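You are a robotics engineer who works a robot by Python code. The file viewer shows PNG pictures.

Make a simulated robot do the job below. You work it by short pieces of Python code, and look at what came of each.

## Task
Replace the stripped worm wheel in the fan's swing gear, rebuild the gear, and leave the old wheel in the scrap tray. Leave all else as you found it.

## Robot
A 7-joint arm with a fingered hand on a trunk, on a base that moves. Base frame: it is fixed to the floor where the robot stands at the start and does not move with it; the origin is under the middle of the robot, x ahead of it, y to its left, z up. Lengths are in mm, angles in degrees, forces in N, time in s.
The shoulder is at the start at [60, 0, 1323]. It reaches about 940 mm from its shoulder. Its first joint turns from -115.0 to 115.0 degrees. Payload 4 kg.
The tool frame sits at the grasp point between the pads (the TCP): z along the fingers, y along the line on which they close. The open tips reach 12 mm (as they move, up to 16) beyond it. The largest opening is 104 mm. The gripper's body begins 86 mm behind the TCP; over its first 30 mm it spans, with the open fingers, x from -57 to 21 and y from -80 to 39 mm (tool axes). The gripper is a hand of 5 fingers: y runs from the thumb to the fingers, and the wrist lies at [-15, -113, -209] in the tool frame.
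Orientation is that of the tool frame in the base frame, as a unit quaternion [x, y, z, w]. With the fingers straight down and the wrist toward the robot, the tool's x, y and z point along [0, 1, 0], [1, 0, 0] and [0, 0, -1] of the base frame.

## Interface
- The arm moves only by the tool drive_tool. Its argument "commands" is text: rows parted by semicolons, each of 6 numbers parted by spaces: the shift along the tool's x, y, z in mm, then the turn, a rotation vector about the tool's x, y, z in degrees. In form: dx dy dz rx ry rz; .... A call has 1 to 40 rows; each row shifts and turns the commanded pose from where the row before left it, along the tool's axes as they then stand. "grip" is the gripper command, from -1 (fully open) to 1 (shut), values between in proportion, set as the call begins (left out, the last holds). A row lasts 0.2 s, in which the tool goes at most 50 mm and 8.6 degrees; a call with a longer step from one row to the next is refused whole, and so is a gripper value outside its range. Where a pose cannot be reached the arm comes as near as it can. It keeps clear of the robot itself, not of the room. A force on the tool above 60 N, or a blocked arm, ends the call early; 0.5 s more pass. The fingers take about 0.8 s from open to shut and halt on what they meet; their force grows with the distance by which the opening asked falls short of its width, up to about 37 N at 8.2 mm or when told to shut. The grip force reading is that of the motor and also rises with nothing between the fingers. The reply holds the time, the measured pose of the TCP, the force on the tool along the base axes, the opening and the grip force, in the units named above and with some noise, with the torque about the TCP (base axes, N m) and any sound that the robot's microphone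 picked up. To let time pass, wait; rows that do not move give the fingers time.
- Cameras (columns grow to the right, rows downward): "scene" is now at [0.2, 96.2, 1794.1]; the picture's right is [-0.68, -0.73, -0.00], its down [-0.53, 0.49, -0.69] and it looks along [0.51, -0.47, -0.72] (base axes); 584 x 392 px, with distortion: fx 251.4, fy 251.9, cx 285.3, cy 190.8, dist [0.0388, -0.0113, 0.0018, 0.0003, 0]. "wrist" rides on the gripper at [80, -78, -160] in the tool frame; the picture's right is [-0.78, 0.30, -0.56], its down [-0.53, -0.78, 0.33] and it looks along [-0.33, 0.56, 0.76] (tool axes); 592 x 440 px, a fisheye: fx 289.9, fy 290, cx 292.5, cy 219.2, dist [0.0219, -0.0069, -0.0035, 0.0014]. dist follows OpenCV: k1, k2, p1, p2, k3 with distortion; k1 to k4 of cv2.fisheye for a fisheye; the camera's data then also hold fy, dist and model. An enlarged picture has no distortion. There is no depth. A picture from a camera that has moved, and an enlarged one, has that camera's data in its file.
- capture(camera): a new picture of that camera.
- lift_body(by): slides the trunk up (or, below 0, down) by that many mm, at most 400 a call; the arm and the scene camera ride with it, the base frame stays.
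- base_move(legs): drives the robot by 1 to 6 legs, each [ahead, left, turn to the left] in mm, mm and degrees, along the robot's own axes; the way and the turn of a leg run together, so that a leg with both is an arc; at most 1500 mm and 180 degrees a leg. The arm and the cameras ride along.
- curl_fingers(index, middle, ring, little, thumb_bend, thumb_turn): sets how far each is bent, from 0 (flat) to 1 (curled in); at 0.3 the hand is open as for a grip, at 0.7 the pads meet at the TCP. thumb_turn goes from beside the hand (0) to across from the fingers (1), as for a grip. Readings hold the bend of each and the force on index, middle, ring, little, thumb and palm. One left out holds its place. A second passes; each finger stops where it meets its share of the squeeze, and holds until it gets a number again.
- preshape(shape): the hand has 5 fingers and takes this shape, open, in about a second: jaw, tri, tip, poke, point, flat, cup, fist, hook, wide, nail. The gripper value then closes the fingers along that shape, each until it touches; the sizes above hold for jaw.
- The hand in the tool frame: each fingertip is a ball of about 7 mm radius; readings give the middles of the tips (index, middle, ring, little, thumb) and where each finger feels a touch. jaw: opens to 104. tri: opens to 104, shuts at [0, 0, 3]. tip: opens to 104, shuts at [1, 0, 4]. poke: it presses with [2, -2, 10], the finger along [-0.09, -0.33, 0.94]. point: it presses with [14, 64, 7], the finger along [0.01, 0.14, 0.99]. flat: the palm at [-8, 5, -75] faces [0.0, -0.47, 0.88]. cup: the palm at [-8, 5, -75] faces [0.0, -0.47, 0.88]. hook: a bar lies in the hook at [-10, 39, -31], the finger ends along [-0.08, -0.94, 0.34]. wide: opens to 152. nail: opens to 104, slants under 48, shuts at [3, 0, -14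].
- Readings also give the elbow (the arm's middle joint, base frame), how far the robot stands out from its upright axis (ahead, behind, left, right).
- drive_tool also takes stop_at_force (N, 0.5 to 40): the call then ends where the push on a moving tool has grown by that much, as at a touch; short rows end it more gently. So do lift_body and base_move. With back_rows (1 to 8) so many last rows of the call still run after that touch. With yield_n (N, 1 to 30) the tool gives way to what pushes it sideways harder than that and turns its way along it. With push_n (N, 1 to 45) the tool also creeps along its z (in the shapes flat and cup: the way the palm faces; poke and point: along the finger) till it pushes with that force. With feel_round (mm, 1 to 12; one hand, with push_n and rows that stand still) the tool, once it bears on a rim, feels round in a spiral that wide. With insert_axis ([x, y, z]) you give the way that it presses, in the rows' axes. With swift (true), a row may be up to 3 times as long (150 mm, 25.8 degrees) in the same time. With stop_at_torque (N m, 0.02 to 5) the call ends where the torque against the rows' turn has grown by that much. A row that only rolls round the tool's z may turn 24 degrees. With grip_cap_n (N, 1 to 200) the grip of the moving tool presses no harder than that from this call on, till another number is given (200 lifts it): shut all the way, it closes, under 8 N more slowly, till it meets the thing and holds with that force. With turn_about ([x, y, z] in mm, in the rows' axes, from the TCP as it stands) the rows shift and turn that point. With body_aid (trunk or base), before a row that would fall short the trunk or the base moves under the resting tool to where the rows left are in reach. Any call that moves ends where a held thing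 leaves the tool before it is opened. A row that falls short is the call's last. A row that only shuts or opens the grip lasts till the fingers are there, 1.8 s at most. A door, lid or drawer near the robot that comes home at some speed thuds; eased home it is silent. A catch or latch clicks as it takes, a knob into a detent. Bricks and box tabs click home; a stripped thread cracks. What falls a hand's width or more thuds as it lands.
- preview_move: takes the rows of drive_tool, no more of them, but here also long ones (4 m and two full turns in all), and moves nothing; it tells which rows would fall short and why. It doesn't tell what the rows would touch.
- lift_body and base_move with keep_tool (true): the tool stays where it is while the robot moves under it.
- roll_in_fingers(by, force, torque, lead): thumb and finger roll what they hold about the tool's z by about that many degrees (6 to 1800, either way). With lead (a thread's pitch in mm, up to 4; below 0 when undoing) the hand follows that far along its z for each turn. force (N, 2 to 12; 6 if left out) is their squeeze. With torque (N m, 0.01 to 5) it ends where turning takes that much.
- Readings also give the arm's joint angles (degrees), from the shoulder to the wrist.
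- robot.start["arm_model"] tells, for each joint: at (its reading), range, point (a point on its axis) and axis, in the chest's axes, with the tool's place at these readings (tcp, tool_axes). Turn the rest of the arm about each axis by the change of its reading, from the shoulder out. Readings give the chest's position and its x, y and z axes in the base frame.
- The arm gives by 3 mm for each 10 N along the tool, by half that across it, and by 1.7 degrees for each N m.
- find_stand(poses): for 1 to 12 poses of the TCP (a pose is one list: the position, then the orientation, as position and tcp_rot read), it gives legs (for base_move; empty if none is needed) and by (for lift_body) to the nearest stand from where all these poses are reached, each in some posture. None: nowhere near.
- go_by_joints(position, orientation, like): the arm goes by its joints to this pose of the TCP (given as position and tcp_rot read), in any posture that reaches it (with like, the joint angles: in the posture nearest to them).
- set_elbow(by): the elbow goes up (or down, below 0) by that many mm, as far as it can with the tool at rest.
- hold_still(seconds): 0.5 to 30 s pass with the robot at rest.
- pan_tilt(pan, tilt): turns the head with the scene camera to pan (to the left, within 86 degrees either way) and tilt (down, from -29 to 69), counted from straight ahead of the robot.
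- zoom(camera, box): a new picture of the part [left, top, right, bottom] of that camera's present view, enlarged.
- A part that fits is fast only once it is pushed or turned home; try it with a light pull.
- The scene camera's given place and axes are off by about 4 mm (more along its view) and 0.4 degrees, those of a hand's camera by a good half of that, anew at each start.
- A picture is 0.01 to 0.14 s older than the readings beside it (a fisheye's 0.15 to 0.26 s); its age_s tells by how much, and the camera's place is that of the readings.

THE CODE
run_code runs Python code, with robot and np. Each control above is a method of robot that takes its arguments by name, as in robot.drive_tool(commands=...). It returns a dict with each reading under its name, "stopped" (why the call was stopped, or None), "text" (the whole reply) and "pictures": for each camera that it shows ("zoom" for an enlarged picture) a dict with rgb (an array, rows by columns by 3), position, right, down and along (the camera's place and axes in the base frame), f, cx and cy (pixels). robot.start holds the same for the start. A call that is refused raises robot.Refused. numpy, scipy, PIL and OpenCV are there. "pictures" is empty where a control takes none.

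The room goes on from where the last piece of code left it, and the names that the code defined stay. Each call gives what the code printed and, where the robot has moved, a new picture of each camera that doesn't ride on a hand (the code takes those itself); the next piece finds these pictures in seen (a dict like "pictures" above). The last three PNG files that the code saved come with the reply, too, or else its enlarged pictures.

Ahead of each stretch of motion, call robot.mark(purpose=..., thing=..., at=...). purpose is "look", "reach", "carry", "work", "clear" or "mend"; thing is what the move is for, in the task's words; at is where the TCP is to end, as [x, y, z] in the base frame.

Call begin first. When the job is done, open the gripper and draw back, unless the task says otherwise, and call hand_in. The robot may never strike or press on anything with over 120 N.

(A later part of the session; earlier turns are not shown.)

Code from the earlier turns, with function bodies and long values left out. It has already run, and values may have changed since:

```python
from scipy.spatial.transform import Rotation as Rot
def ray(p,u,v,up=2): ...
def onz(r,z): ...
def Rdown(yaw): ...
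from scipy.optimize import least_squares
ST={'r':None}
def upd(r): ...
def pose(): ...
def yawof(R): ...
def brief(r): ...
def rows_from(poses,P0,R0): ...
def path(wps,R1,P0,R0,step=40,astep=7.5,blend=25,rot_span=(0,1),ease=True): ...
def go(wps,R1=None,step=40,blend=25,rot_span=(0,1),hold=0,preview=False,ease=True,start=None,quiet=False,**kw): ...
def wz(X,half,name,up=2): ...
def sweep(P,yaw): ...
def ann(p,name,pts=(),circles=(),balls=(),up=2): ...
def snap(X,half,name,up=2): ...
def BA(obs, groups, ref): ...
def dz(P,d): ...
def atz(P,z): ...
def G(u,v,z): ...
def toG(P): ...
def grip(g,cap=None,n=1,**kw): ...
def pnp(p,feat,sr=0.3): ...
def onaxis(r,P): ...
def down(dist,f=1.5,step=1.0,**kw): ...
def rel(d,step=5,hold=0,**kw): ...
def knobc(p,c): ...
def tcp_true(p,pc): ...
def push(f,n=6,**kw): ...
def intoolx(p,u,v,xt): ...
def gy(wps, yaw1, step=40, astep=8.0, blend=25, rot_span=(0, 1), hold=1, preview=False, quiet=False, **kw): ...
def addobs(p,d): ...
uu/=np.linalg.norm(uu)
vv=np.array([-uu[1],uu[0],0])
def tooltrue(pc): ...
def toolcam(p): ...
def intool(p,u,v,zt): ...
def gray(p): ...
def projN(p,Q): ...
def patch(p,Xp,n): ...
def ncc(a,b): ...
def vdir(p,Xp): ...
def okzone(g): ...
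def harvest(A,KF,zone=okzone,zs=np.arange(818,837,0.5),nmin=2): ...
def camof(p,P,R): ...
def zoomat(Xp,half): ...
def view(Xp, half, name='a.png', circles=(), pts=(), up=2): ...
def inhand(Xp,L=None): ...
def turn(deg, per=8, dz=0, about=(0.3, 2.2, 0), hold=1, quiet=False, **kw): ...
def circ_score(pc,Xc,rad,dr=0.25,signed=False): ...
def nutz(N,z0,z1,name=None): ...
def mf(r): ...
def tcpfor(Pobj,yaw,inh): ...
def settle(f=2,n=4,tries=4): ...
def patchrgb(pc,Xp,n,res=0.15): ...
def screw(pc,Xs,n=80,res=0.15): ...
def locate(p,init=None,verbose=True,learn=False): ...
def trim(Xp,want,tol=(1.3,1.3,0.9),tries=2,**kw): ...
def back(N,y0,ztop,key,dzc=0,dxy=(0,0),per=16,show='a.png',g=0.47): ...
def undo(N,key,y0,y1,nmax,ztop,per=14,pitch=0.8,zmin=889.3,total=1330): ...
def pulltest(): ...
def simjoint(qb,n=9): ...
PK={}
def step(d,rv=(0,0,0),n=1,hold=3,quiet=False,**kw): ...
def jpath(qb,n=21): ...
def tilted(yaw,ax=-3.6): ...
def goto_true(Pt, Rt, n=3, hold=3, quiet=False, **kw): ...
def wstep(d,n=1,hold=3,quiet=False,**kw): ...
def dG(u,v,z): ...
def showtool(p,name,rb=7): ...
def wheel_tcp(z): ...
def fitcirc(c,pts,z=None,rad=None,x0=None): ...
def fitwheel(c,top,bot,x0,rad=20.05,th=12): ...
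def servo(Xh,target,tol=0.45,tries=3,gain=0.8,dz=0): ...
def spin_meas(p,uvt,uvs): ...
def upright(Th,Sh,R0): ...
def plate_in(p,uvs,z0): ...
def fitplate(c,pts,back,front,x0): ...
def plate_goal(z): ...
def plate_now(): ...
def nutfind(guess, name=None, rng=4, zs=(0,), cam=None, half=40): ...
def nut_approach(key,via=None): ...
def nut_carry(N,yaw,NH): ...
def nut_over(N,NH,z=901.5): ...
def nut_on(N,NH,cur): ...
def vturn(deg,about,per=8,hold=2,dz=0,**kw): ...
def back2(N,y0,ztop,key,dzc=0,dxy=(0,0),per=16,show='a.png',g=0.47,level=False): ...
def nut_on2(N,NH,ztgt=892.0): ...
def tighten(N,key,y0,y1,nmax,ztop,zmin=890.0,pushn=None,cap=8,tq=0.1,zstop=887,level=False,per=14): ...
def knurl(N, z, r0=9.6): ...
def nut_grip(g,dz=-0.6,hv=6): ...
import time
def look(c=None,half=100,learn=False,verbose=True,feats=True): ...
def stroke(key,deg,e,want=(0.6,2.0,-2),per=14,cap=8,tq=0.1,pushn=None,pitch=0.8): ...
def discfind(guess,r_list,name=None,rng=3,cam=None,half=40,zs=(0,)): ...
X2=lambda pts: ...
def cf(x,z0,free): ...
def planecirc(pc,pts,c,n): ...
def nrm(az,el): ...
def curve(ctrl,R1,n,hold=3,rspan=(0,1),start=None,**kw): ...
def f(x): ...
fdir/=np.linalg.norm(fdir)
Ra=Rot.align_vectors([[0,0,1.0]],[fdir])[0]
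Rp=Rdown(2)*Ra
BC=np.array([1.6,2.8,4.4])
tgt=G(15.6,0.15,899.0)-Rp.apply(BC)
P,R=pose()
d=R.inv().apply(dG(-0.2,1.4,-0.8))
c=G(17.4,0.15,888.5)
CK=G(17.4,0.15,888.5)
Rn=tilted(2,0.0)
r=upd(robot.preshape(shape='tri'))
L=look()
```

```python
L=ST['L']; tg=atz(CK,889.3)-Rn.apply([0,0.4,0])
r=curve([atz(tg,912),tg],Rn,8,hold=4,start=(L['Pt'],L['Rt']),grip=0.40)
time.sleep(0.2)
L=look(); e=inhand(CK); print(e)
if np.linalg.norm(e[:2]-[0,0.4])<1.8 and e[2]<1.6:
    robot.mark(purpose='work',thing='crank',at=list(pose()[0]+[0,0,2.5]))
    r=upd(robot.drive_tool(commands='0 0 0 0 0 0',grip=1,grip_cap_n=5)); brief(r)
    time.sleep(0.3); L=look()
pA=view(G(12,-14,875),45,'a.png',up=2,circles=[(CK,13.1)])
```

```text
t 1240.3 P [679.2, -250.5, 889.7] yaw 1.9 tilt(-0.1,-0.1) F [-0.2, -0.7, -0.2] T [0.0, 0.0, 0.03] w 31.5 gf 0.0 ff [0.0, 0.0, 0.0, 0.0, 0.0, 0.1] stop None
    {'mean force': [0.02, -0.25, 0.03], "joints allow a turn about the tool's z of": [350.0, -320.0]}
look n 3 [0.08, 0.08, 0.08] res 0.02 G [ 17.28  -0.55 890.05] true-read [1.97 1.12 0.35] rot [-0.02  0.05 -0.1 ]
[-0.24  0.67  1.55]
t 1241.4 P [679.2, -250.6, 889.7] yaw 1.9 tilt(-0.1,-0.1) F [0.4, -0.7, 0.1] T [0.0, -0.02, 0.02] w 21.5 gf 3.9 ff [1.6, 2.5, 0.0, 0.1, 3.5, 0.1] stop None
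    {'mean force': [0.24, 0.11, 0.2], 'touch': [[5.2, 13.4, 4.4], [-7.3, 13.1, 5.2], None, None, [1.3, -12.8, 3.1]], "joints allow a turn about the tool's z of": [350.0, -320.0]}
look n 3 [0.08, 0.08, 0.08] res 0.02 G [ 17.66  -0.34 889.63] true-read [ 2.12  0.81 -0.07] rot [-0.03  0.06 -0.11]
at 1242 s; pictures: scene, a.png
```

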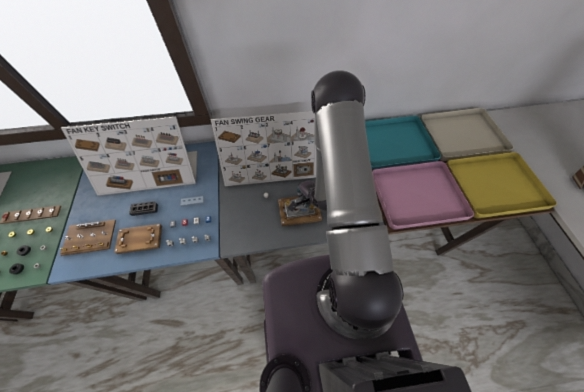

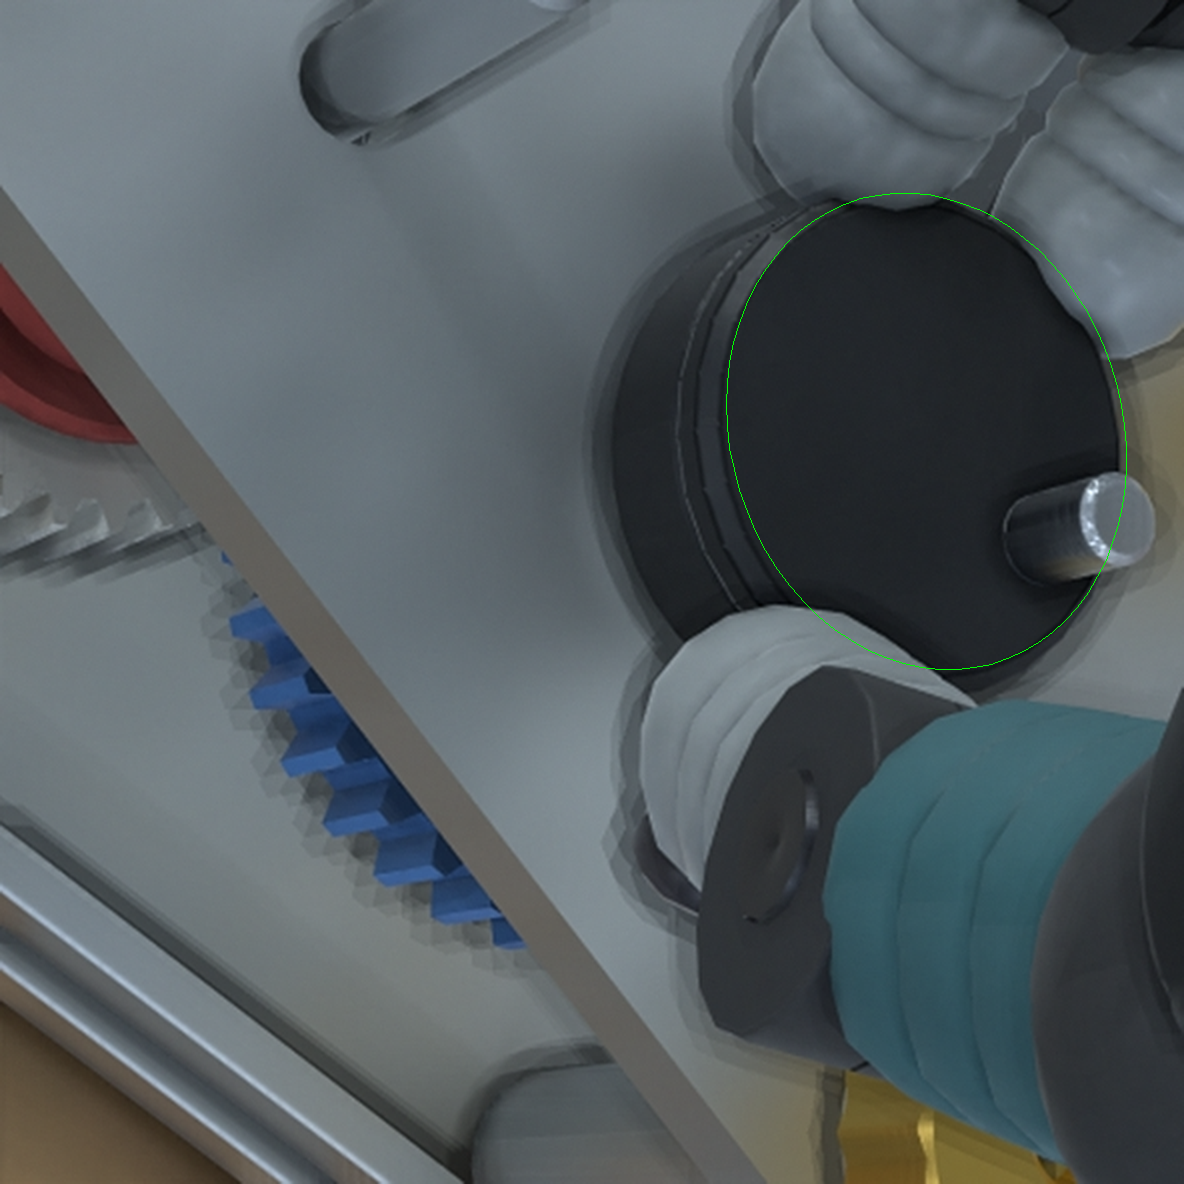

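```python
r=wstep([0,0,2.6],n=3,hold=3); time.sleep(0.3); L=look()
pB=view(G(12,-14,875),45,'a.png',up=2,circles=[(CK,13.1)])
tipsA=[(232,626),(252,693),(283,760),(324,820),(374,872)]
XA=[onz(ray(pA['c'],a,b),856) for a,b in tipsA]
ann(pB['c'],'a.png',pts=XA,circles=[(CK,13.1)],up=2)
```

```text
t 1242.9 P [678.7, -249.6, 892.6] yaw 1.9 tilt(-0.1,-0.1) F [-0.5, -1.1, -1.0] T [0.05, -0.01, -0.01] w 21.5 gf 5.2 ff [1.5, 2.8, 0.0, 0.0, 4.2, 0.0] stop None
    {'mean force': [0.1, 0.04, -0.28], 'touch': [[5.9, 11.0, 4.0], [-6.6, 11.9, 4.1], None, None, [1.2, -13.0, 4.5]], "joints allow a turn about the tool's z of": [350.0, -320.0]}
look n 3 [0.08, 0.08, 0.08] res 0.02 G [ 17.57  -0.94 891.46] true-read [ 2.05 -0.02 -1.14] rot [-0.05  0.09 -0.12]
at 1243 s; pictures: scene, a.png
```

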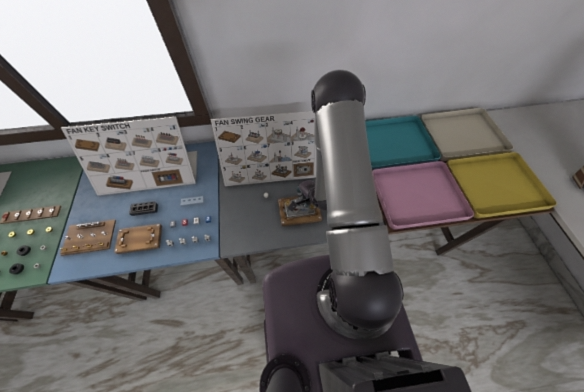

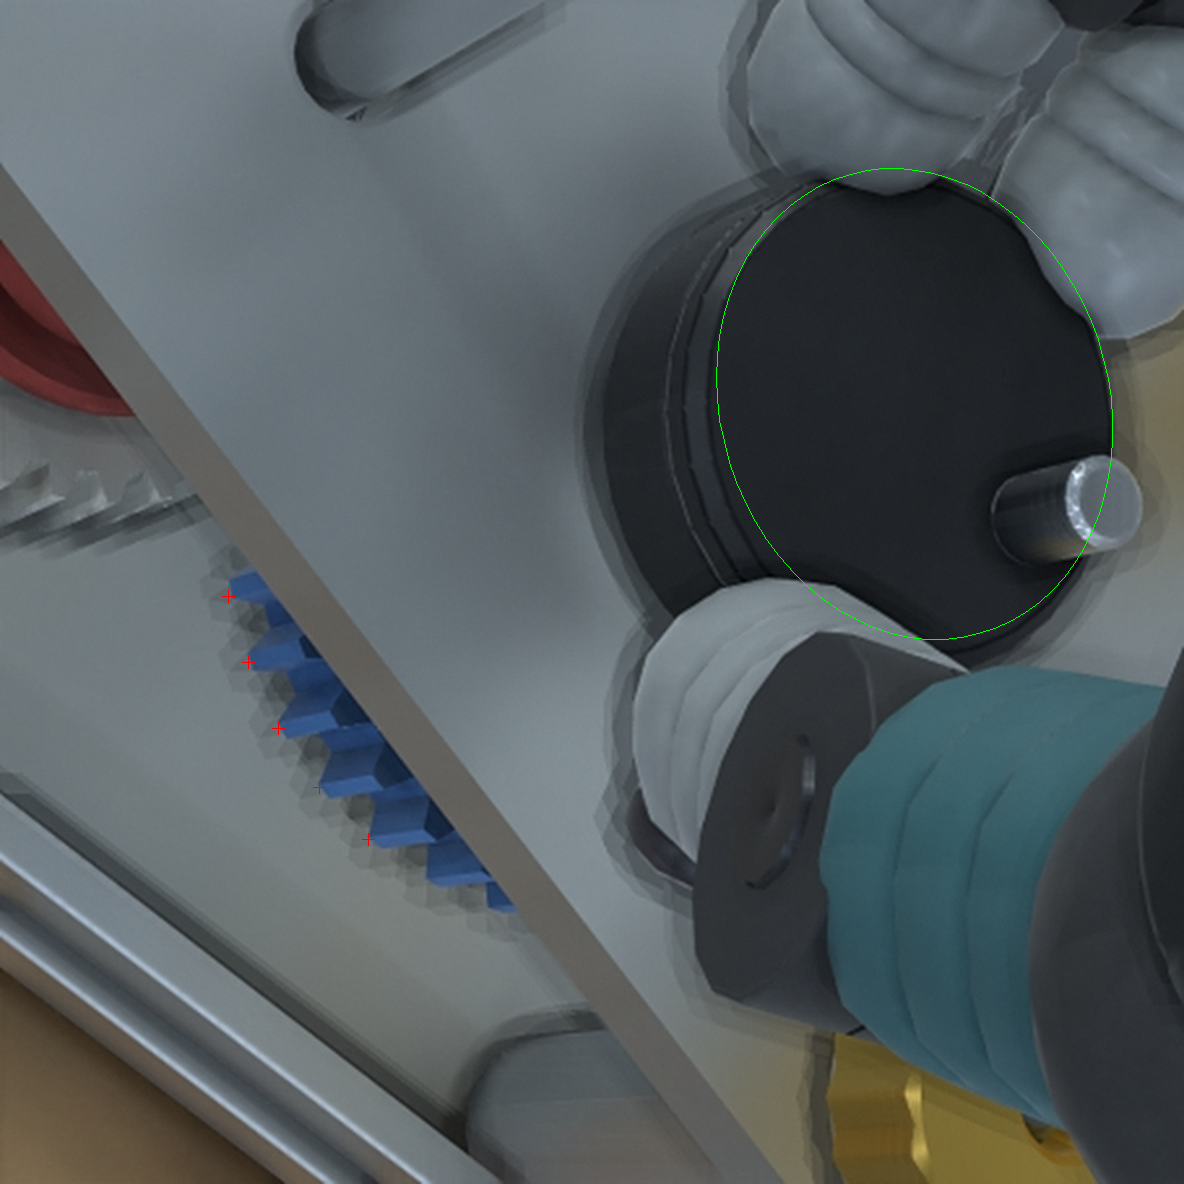

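```python
r=wstep(dG(0,0.3,2.0),n=2,hold=4); print(r['fingertips']); time.sleep(0.3); L=look()
pB=view(G(12,-14,875),45,'a.png',up=2,circles=[(CK,13.1)])
ann(pB['c'],'a.png',pts=XA,circles=[(CK,13.1)],up=2)
```

```text
t 1244.2 P [678.5, -250.0, 895.7] yaw 1.9 tilt(-0.1,-0.1) F [-0.5, 0.1, -1.6] T [-0.02, -0.01, -0.01] w 21.9 gf 4.8 ff [1.5, 2.7, 0.0, 0.1, 4.1, 0.0] stop None
    {'mean force': [-0.08, -0.43, -0.29], 'touch': [[5.6, 12.1, 4.1], [-5.9, 13.1, 3.7], None, None, [0.9, -13.0, 4.3]], "joints allow a turn about the tool's z of": [350.0, -320.0]}
[[8.8, 16.6, 3.5], [-9.5, 17.9, 3.7], [-25.0, -5.0, -63.9], [-36.8, -7.9, -68.8], [0.3, -18.5, 3.0]]
look n 3 [0.08, 0.08, 0.08] res 0.03 G [ 17.79  -1.12 893.78] true-read [ 2.04  0.2  -1.92] rot [-0.08  0.13 -0.13]
at 1244 s; pictures: scene, a.png
```

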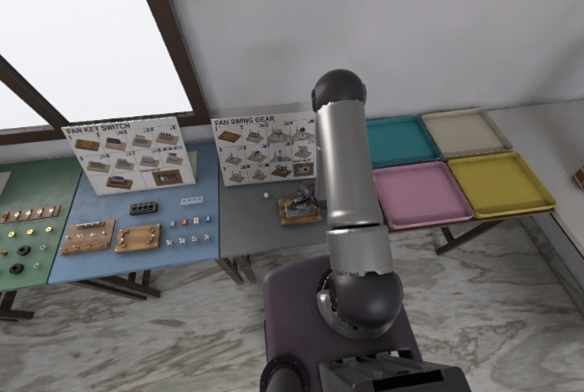

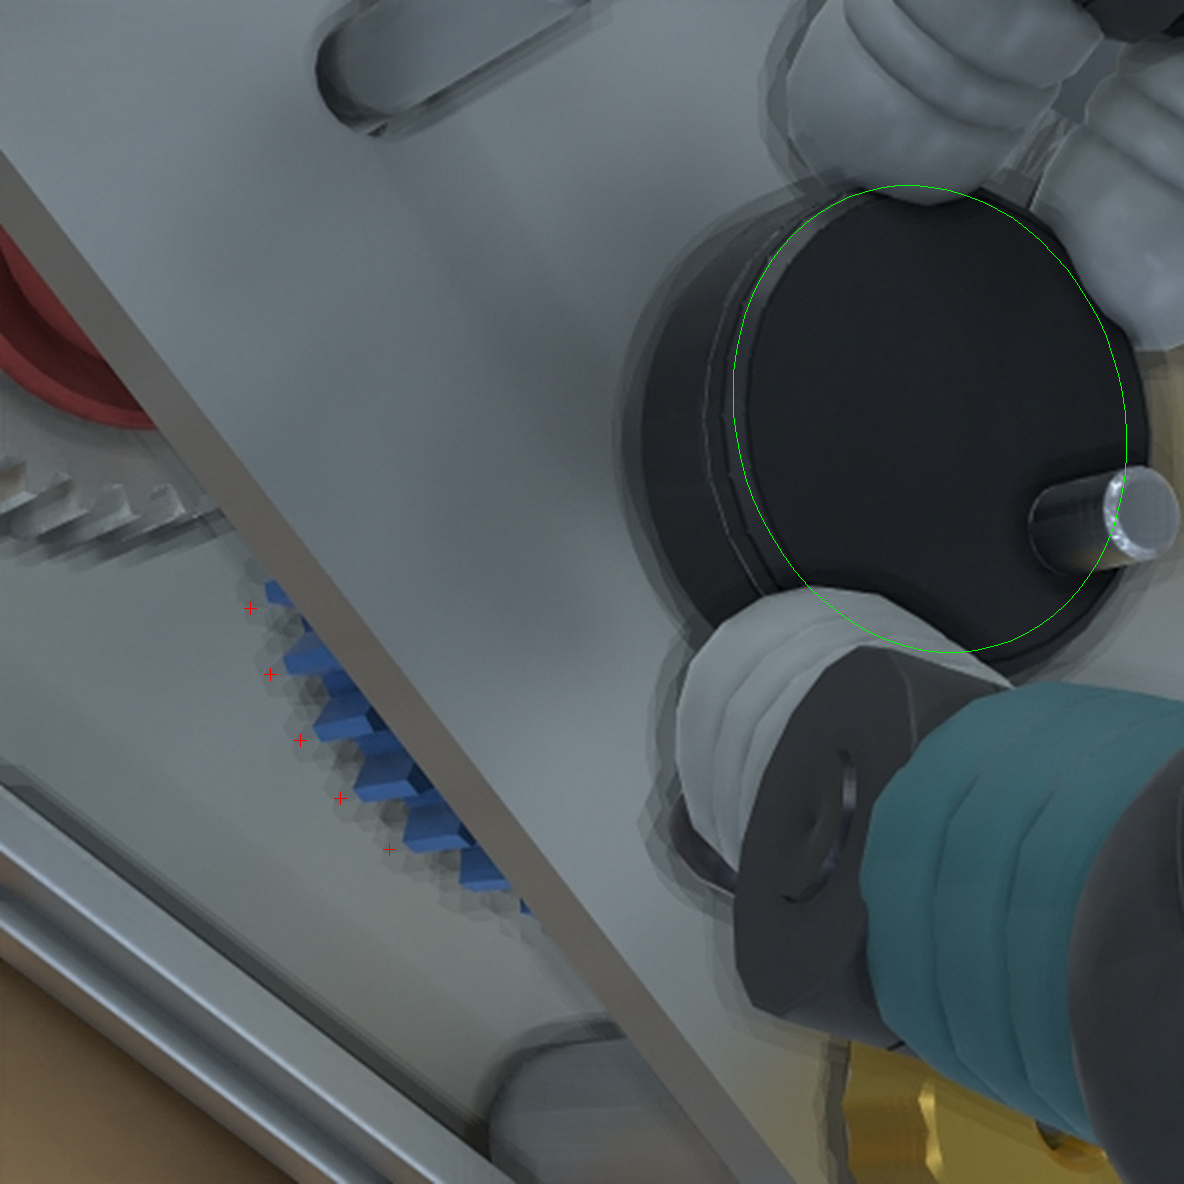

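```python
r=wstep(dG(0,0.5,-3.8),n=3,hold=2)
P,R=pose(); robot.mark(purpose='clear',thing='crank',at=list(atz(P,930)))
r=upd(robot.drive_tool(commands='0 0 0 0 0 0',grip=0.42)); brief(r)
time.sleep(0.3); L=look()
pB=view(G(12,-14,875),45,'a.png',up=2,circles=[(CK,13.1)])
ann(pB['c'],'a.png',pts=XA,circles=[(CK,13.1)],up=2)
KN=PK['knob']; p=view(KN-[0,0,10],22,'b.png',circles=[(KN,8),(KN-[0,0,1.5],9)],up=2); pk=p['c']
```

```text
t 1245.3 P [680.8, -249.6, 890.9] yaw 1.9 tilt(-0.1,-0.1) F [-0.4, -0.9, 1.2] T [0.01, 0.01, -0.02] w 22.0 gf 5.2 ff [1.4, 3.0, 0.1, 0.0, 4.6, 0.0] stop None
    {'mean force': [-0.61, -0.92, 0.19], 'touch': [[6.3, 11.5, 4.6], [-7.9, 12.7, 4.1], None, None, [-0.1, -12.4, 4.5]], "joints allow a turn about the tool's z of": [350.0, -320.0]}
t 1246.8 P [680.8, -249.3, 890.7] yaw 1.9 tilt(-0.1,-0.1) F [0.1, 0.0, 0.6] T [-0.01, 0.02, 0.0] w 30.0 gf 0.0 ff [0.0, 0.0, 0.0, 0.0, 0.0, 0.0] stop None
    {'mean force': [0.04, 0.0, 0.12], "joints allow a turn about the tool's z of": [350.0, -320.0]}
look n 3 [0.08, 0.08, 0.08] res 0.02 G [ 16.75  -0.2  889.63] true-read [ 0.8   0.38 -1.07] rot [-0.05  0.09 -0.12]
at 1247 s; pictures: scene, a.png, b.png
```

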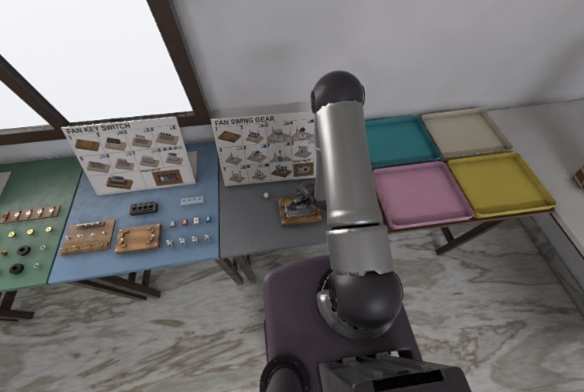

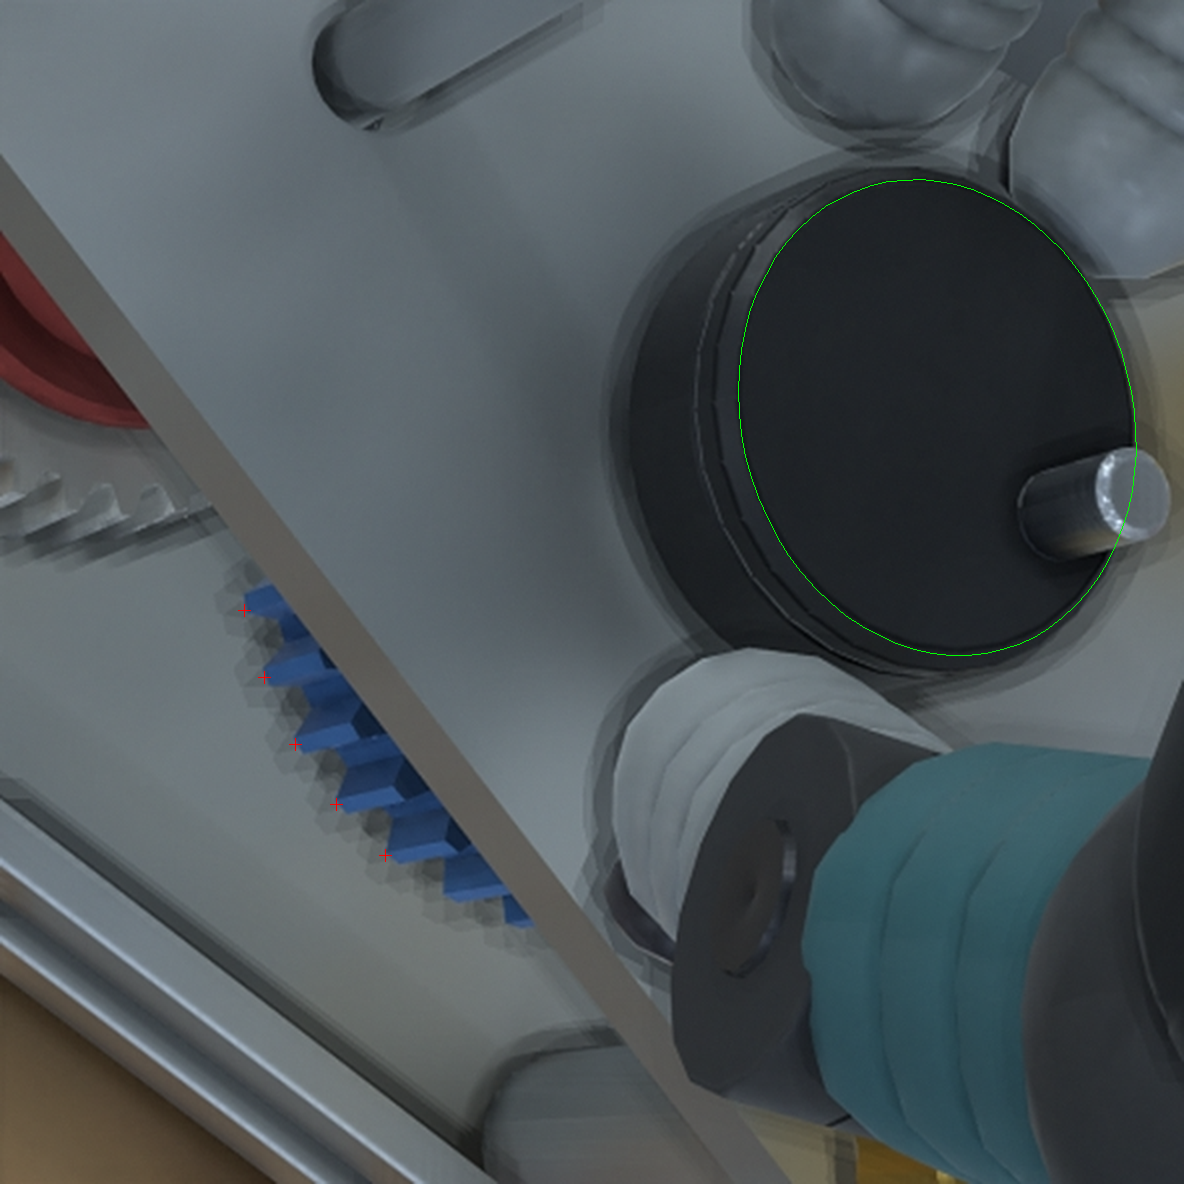

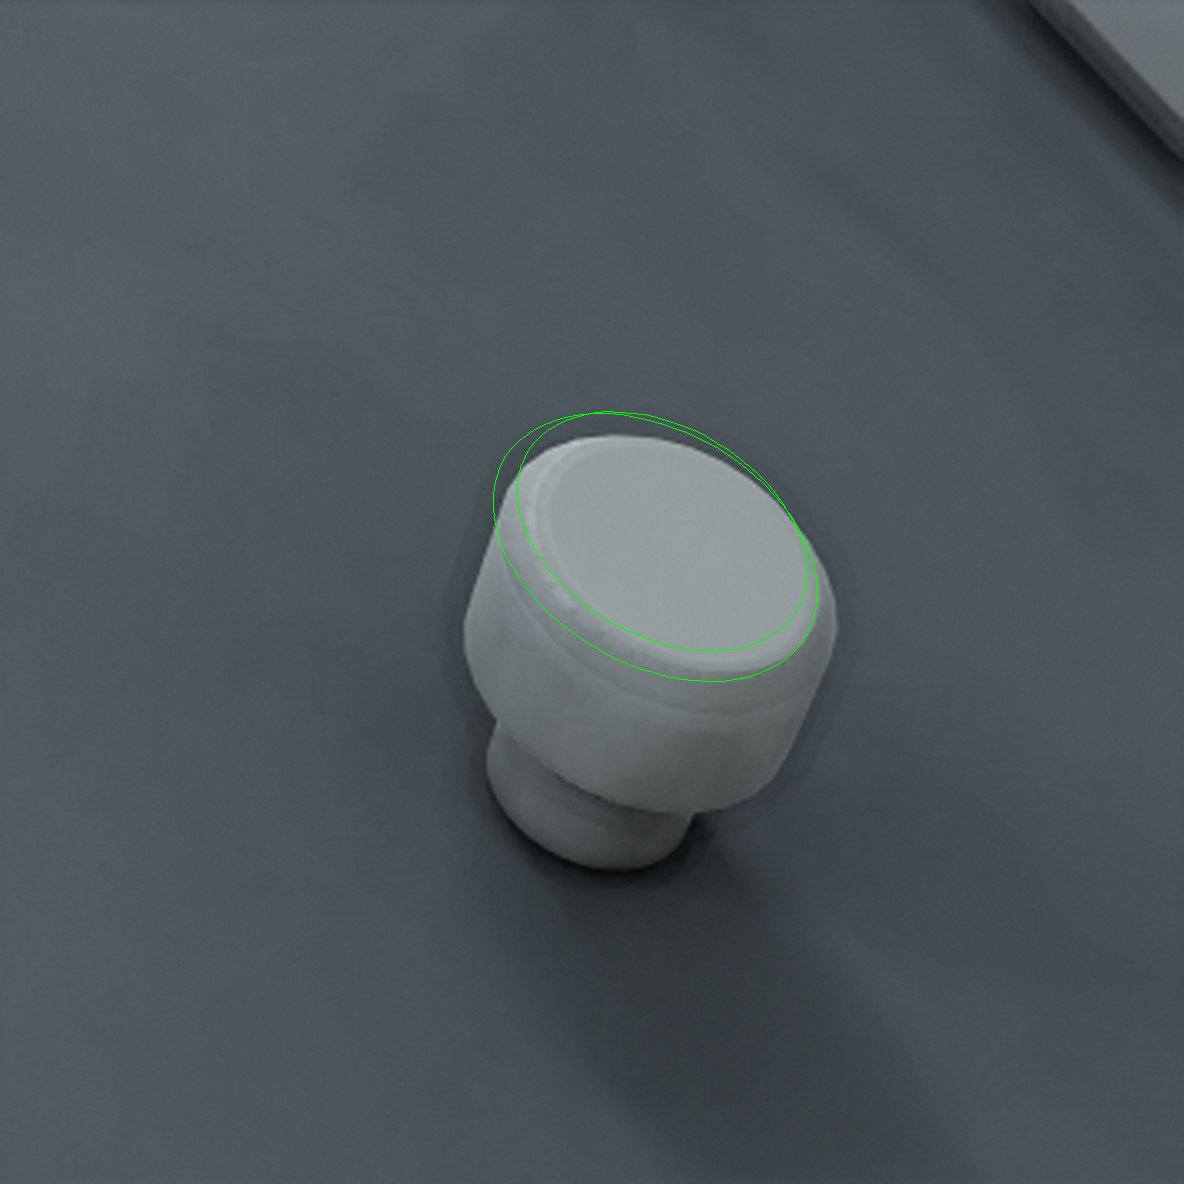

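```python
base=[(487,775),(510,820),(560,858),(615,870),(660,858),(690,820)]
topk=[(545,510),(560,465),(610,442),(680,447),(750,490),(795,550),(805,600),(780,640),(720,652),(650,635),(580,585),(552,545)]
low=[(465,635),(485,700),(540,760),(620,803),(690,813),(750,800),(778,772)]
up_=[(505,560),(560,640),(640,695),(720,714),(790,700),(828,660)]
zz=np.array([0,0,1.0])
def f(x):
    return np.r_[planecirc(pk,base,G(x[0],x[1],802.3),zz)-x[2],planecirc(pk,topk,G(x[0],x[1],x[3]),zz)-x[4],planecirc(pk,low,G(x[0],x[1],x[5]),zz)-x[6],planecirc(pk,up_,G(x[0],x[1],x[7]),zz)-x[6]]
s=least_squares(f,[-134,87,6,826,7.5,814,9,823]); print(s.x.round(2),np.abs(s.fun).max())
KG=G(s.x[0],s.x[1],824.2)
P,R=pose(); robot.mark(purpose='reach',thing='knob',at=list(atz(KG,822)))
r=gy([atz(P,935),atz(KG,935),atz(KG,846)],-8.6,ax=-1.5,blend=35,hold=4,rot_span=(0.15,0.85),grip=0.38); print(r['joint angles'])
time.sleep(0.2); P,R=pose(); p=zoomat(KG-[0,0,8],40); pc=camof(p,P,R); ann(pc,'a.png',circles=[(KG,s.x[4]),(atz(KG,800.2),s.x[2])],up=2); KS=s.x.copy()
```

```text
[-133.18   87.07    6.02  826.08    7.15  813.88    9.51  823.97] 0.2977334153153235
t 1249.8 P [789.0, -116.8, 846.3] yaw -8.4 tilt(1.2,-0.2) F [-0.7, -0.4, -1.3] T [-0.02, 0.01, 0.05] w 31.4 gf 0.1 ff [0.1, 0.0, 0.0, 0.0, 0.0, 0.1] stop None
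    {'mean force': [0.23, 0.29, -0.24], "joints allow a turn about the tool's z of": [20.0, -50.0]}
[-25.1, 78.0, -5.4, 93.4, 21.6, -28.3, 2.9]
at 1250 s; pictures: scene, a.png
```

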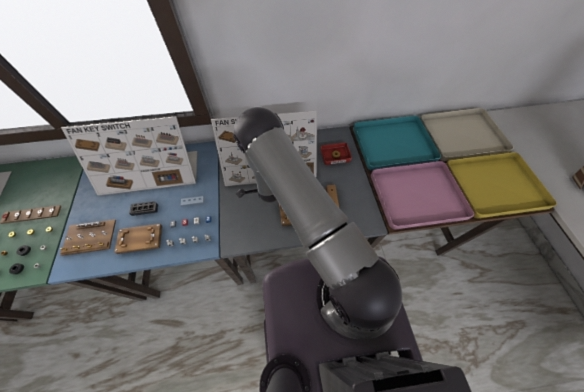

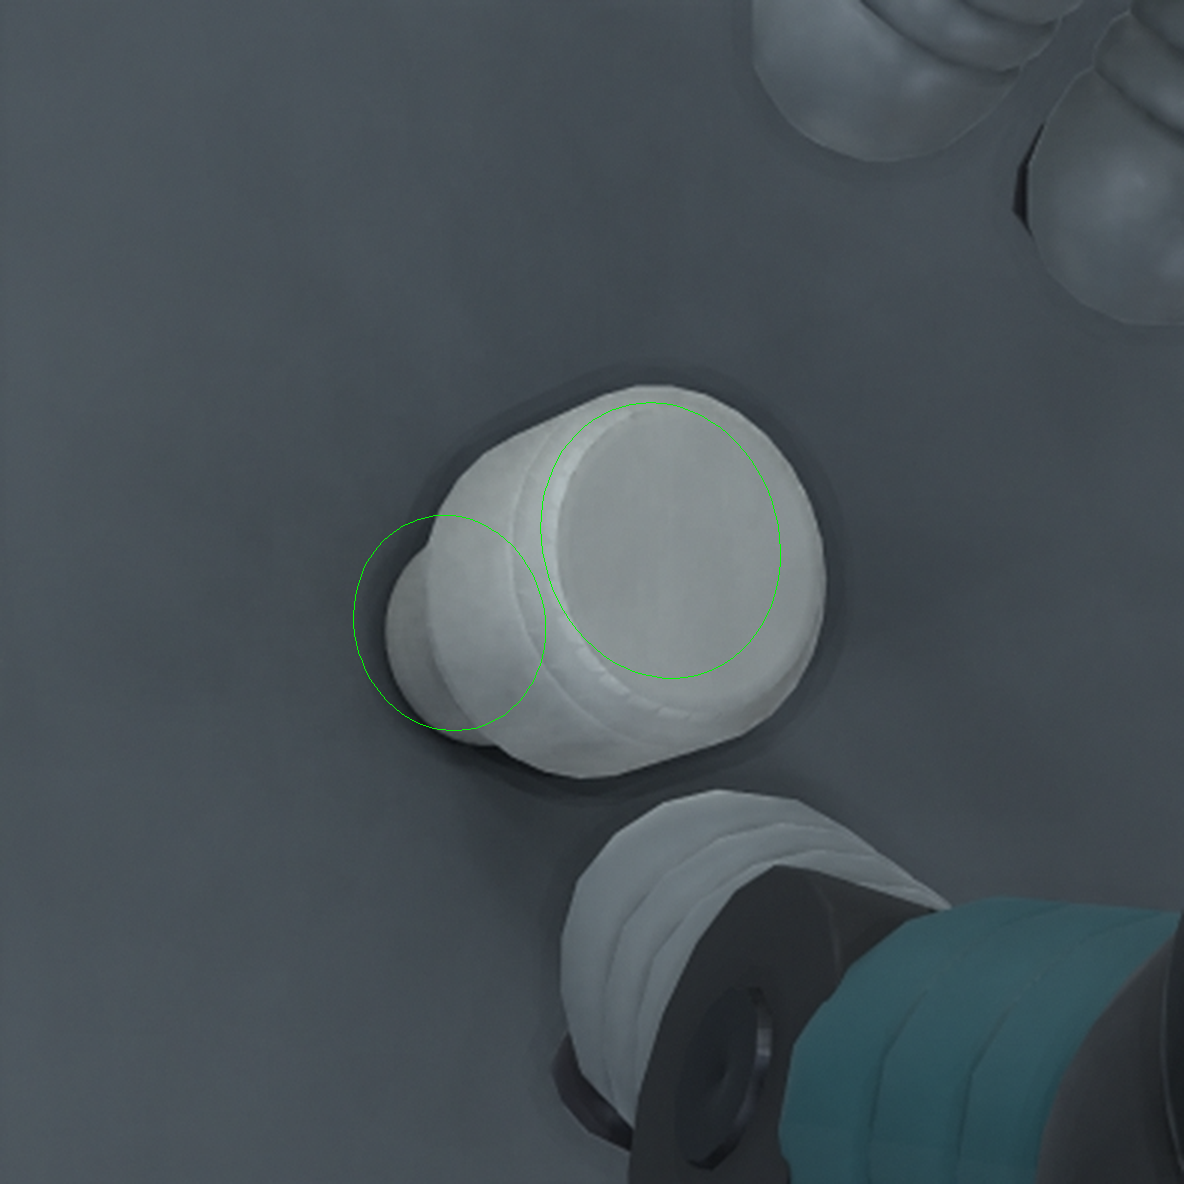

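```python
def knobfit(pc,base,low,upr,ztop,x0,tilt=False):
    def f(x):
        n=zz+(x[2]*uu+x[3]*vv if tilt else 0); n=n/np.linalg.norm(n); c=G(x[0],x[1],ztop)
        return np.r_[planecirc(pc,base,c-23.8*n,n)-6.0 if base else [],planecirc(pc,low,c-12.2*n,n)-9.5,planecirc(pc,upr,c-2.1*n,n)-9.5,x[2:]*0.3]
    s=least_squares(f,[x0[0],x0[1],0,0]); print('knob',s.x[:2].round(2),np.degrees(s.x[2:]).round(1),np.abs(s.fun).max().round(2)); return G(s.x[0],s.x[1],ztop)
kg=knobfit(pc,[(387,630),(400,690),(440,732),(480,745),(400,575)],[(428,570),(440,510),(480,460),(432,640),(460,710),(510,755),(590,778)],[(513,540),(525,620),(570,690),(630,735),(530,465),(650,385),(720,402),(785,460),(822,550),(815,650),(770,715)],824.1,toG(KG))
Rn=tilted(-8.6,-1.5); Pn=kg-Rn.apply([0.2,0.3,-3.3])
r=go([Pn+[0,0,14],Pn],Rn,step=8,hold=4,blend=4)
time.sleep(0.2); P,R=pose(); p=zoomat(kg-[0,0,8],36); pc=camof(p,P,R); ann(pc,'a.png',circles=[(kg-[0,0,2.1],9.5),(kg-[0,0,12.2],9.5),(kg-[0,0,23.8],6)],up=2); print(R.inv().apply(kg-P),r['fingertips'])
```

```text
knob [-131.15   87.16] [0. 0.] 0.23
t 1251.5 P [790.6, -113.5, 820.3] yaw -8.6 tilt(1.7,-0.5) F [-0.3, -0.3, -0.2] T [0.03, -0.01, -0.02] w 31.4 gf 0.0 ff [0.0, 0.1, 0.0, 0.0, 0.0, 0.1] stop None
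    {'mean force': [0.07, -0.05, 0.03], "joints allow a turn about the tool's z of": [20.0, -50.0]}
[-2.21 -0.23 -3.8 ] [[9.6, 23.0, 4.3], [-9.5, 23.0, 4.0], [-25.2, -6.7, -54.6], [-35.4, -7.6, -61.8], [-0.1, -23.6, 2.8]]
at 1252 s; pictures: scene, a.png
```

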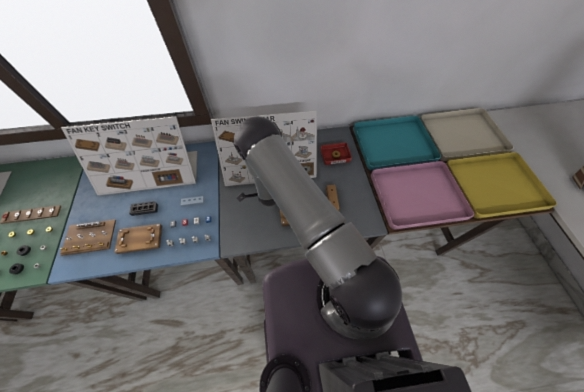

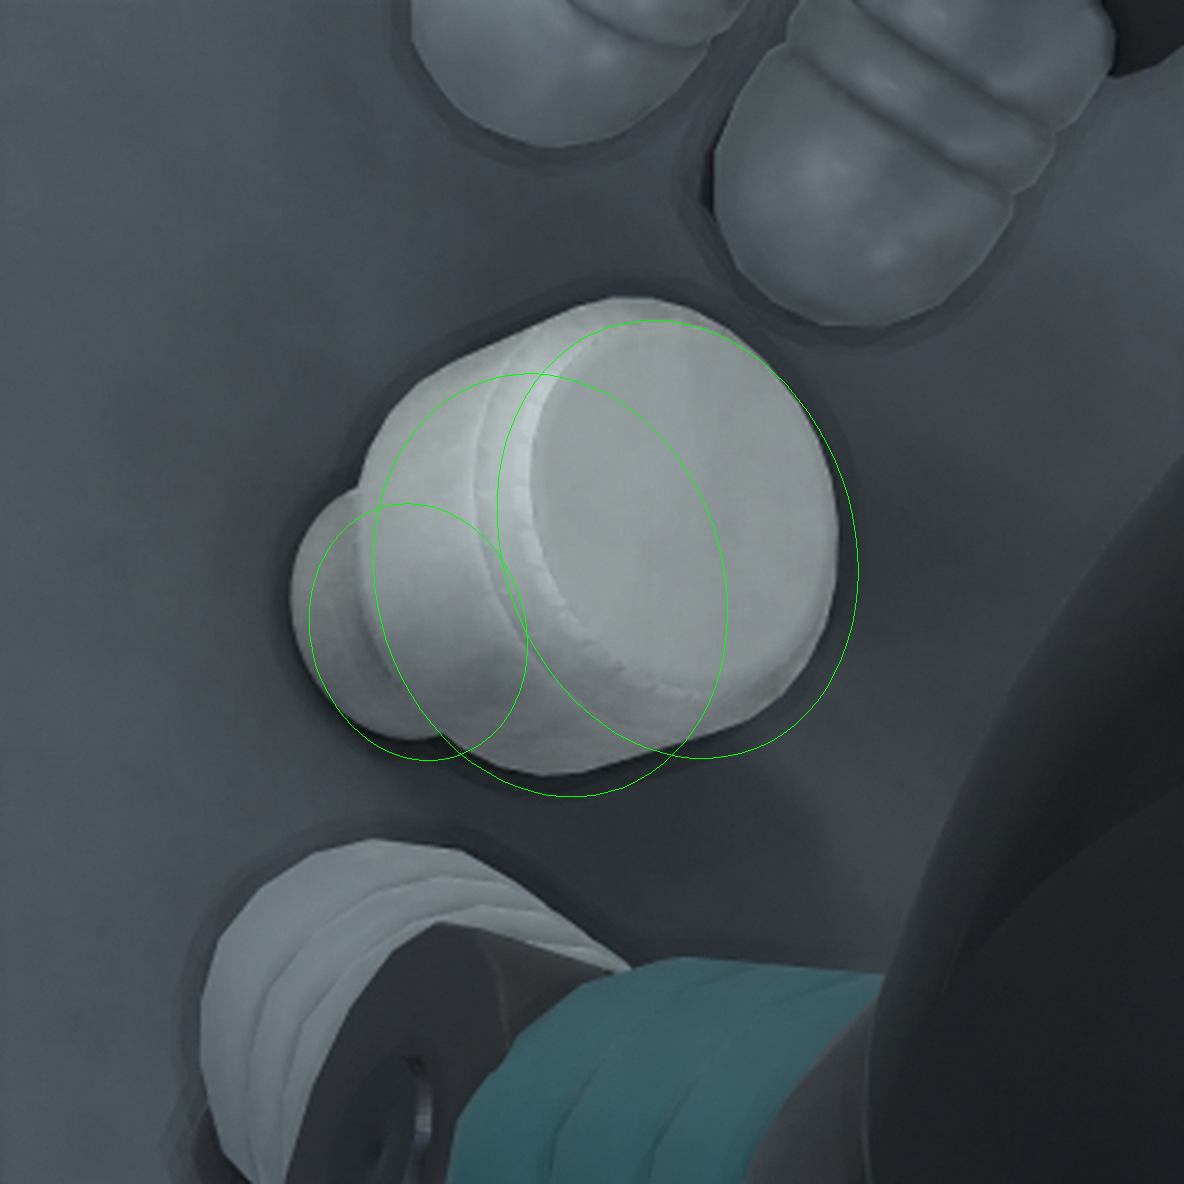

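```python
robot.mark(purpose='work',thing='knob',at=ST['r']['position'])
r=upd(robot.drive_tool(commands='0 0 0 0 0 0',grip=1,grip_cap_n=7)); brief(r)
if r['gripper_force']<5: r=upd(robot.drive_tool(commands='0 0 0 0 0 0; 0 0 0 0 0 0',grip=1,grip_cap_n=7)); brief(r)
print(r['fingertips'])
time.sleep(0.3); P,R=pose(); p=zoomat(kg-[0,0,8],36); pc=camof(p,P,R); k2=P+R.apply([-0.5,0,-3.8]); ann(pc,'a.png',circles=[(k2-[0,0,2.1],9.5),(k2-[0,0,12.2],9.5),(k2-[0,0,23.8],6)],up=2)
```

```text
t 1253.0 P [790.5, -113.6, 820.3] yaw -8.6 tilt(1.7,-0.5) F [0.0, -0.8, 0.7] T [-0.02, -0.02, -0.02] w 11.8 gf 4.6 ff [1.7, 2.3, 0.1, 0.1, 3.5, 0.0] stop None
    {'mean force': [0.14, -0.02, 0.2], 'touch': [[4.7, 5.8, 5.2], [-8.0, 9.0, 4.3], None, None, [-0.4, -9.4, 3.2]], "joints allow a turn about the tool's z of": [20.0, -50.0]}
t 1253.7 P [790.6, -113.5, 820.4] yaw -8.6 tilt(1.7,-0.5) F [-0.9, -0.2, -0.4] T [-0.01, -0.02, -0.03] w 10.7 gf 5.2 ff [2.3, 2.8, 0.1, 0.0, 4.3, 0.1] stop None
    {'mean force': [-0.2, -0.19, 0.15], 'touch': [[5.4, 4.8, 3.9], [-7.0, 7.6, 4.3], None, None, [-0.2, -8.7, 2.9]], "joints allow a turn about the tool's z of": [20.0, -50.0]}
[[8.6, 8.7, 4.3], [-9.2, 12.8, 4.1], [-25.7, -5.2, -63.4], [-37.1, -5.7, -67.9], [0.2, -15.1, 3.8]]
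at 1254 s; pictures: scene, a.png
```

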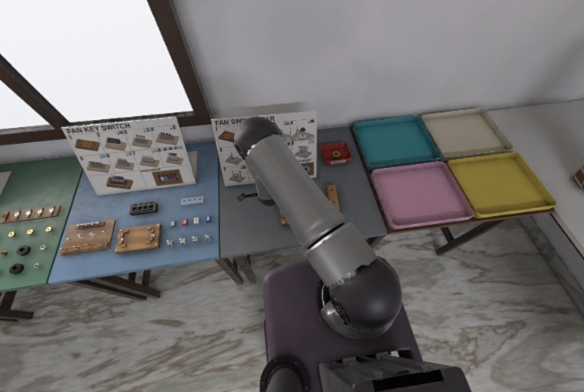

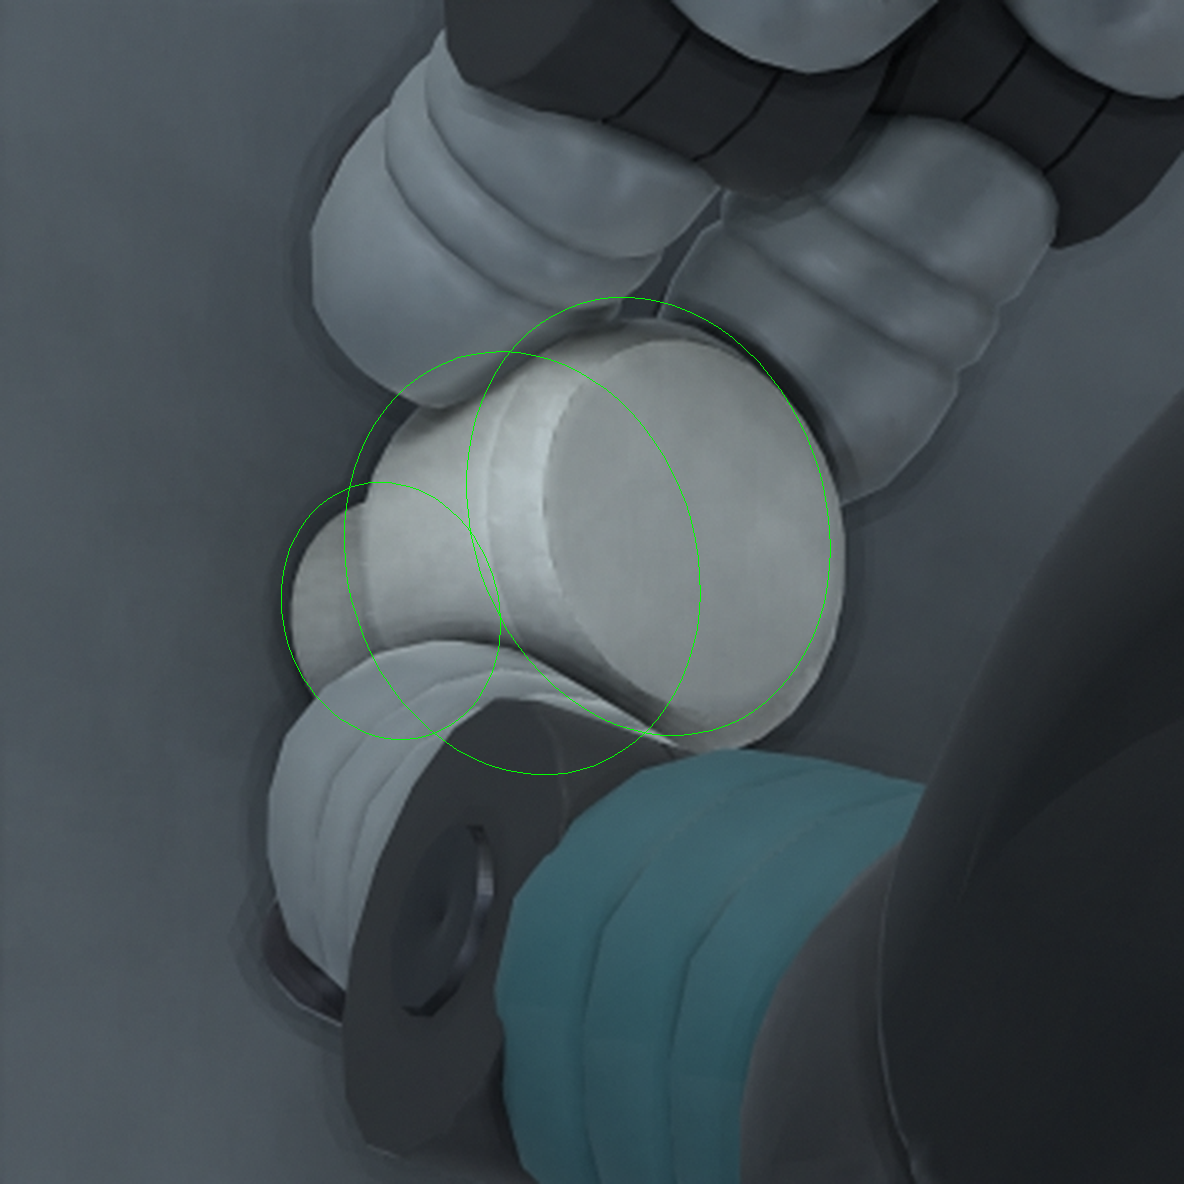

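```python
KH=np.array([-1.5,-0.4,-3.8]); SP2=G(-17.8,0.2,0)
robot.mark(purpose='carry',thing='knob',at=list(atz(SP2,913)))
P,R=pose(); Rn=tilted(-8.6,-1.5); Ph=atz(SP2,929)-Rn.apply(KH)-[1.2,0.2,-1.2]
r=gy([atz(P,955),atz(Ph,955),Ph],-8.6,ax=-1.5,blend=25,hold=4,step=34,grip=1,grip_cap_n=11); print(r['joint angles'],r['fingertips'])
time.sleep(0.2); L=look(); k2=L['Pt']+L['Rt'].apply(KH); print(toG(k2))
p=view(k2-[0,0,18],40,'a.png',up=2,circles=[(atz(SP2,899.8),2),(atz(SP2,876.2),3.4)]); pc=p['c']
```

```text
t 1257.0 P [684.0, -213.4, 926.7] yaw -8.6 tilt(1.8,0.0) F [1.1, -0.7, -0.5] T [0.01, 0.02, 0.01] w 10.7 gf 7.6 ff [2.5, 4.7, 0.0, 0.0, 7.0, 0.0] stop None
    {'mean force': [0.12, -0.61, -0.13], 'touch': [[4.8, 4.5, 4.4], [-7.1, 7.7, 3.4], None, None, [-2.3, -9.1, 3.4]], "joints allow a turn about the tool's z of": [330.0, -340.0]}
[-8.6, 64.0, -3.6, 121.4, 2.0, -44.0, 6.1] [[8.1, 8.8, 3.9], [-9.2, 12.8, 4.1], [-24.8, -4.5, -65.0], [-37.5, -6.5, -69.9], [0.3, -14.0, 3.0]]
look n 4 [0.08, 0.08, 0.08, 0.2] res 0.15 G [-19.52  -1.14 925.87] true-read [ 2.05  0.5  -0.83] rot [-0.07 -0.07 -0.03]
[-18.01  -1.66 929.64]
at 1257 s; pictures: scene, a.png
```

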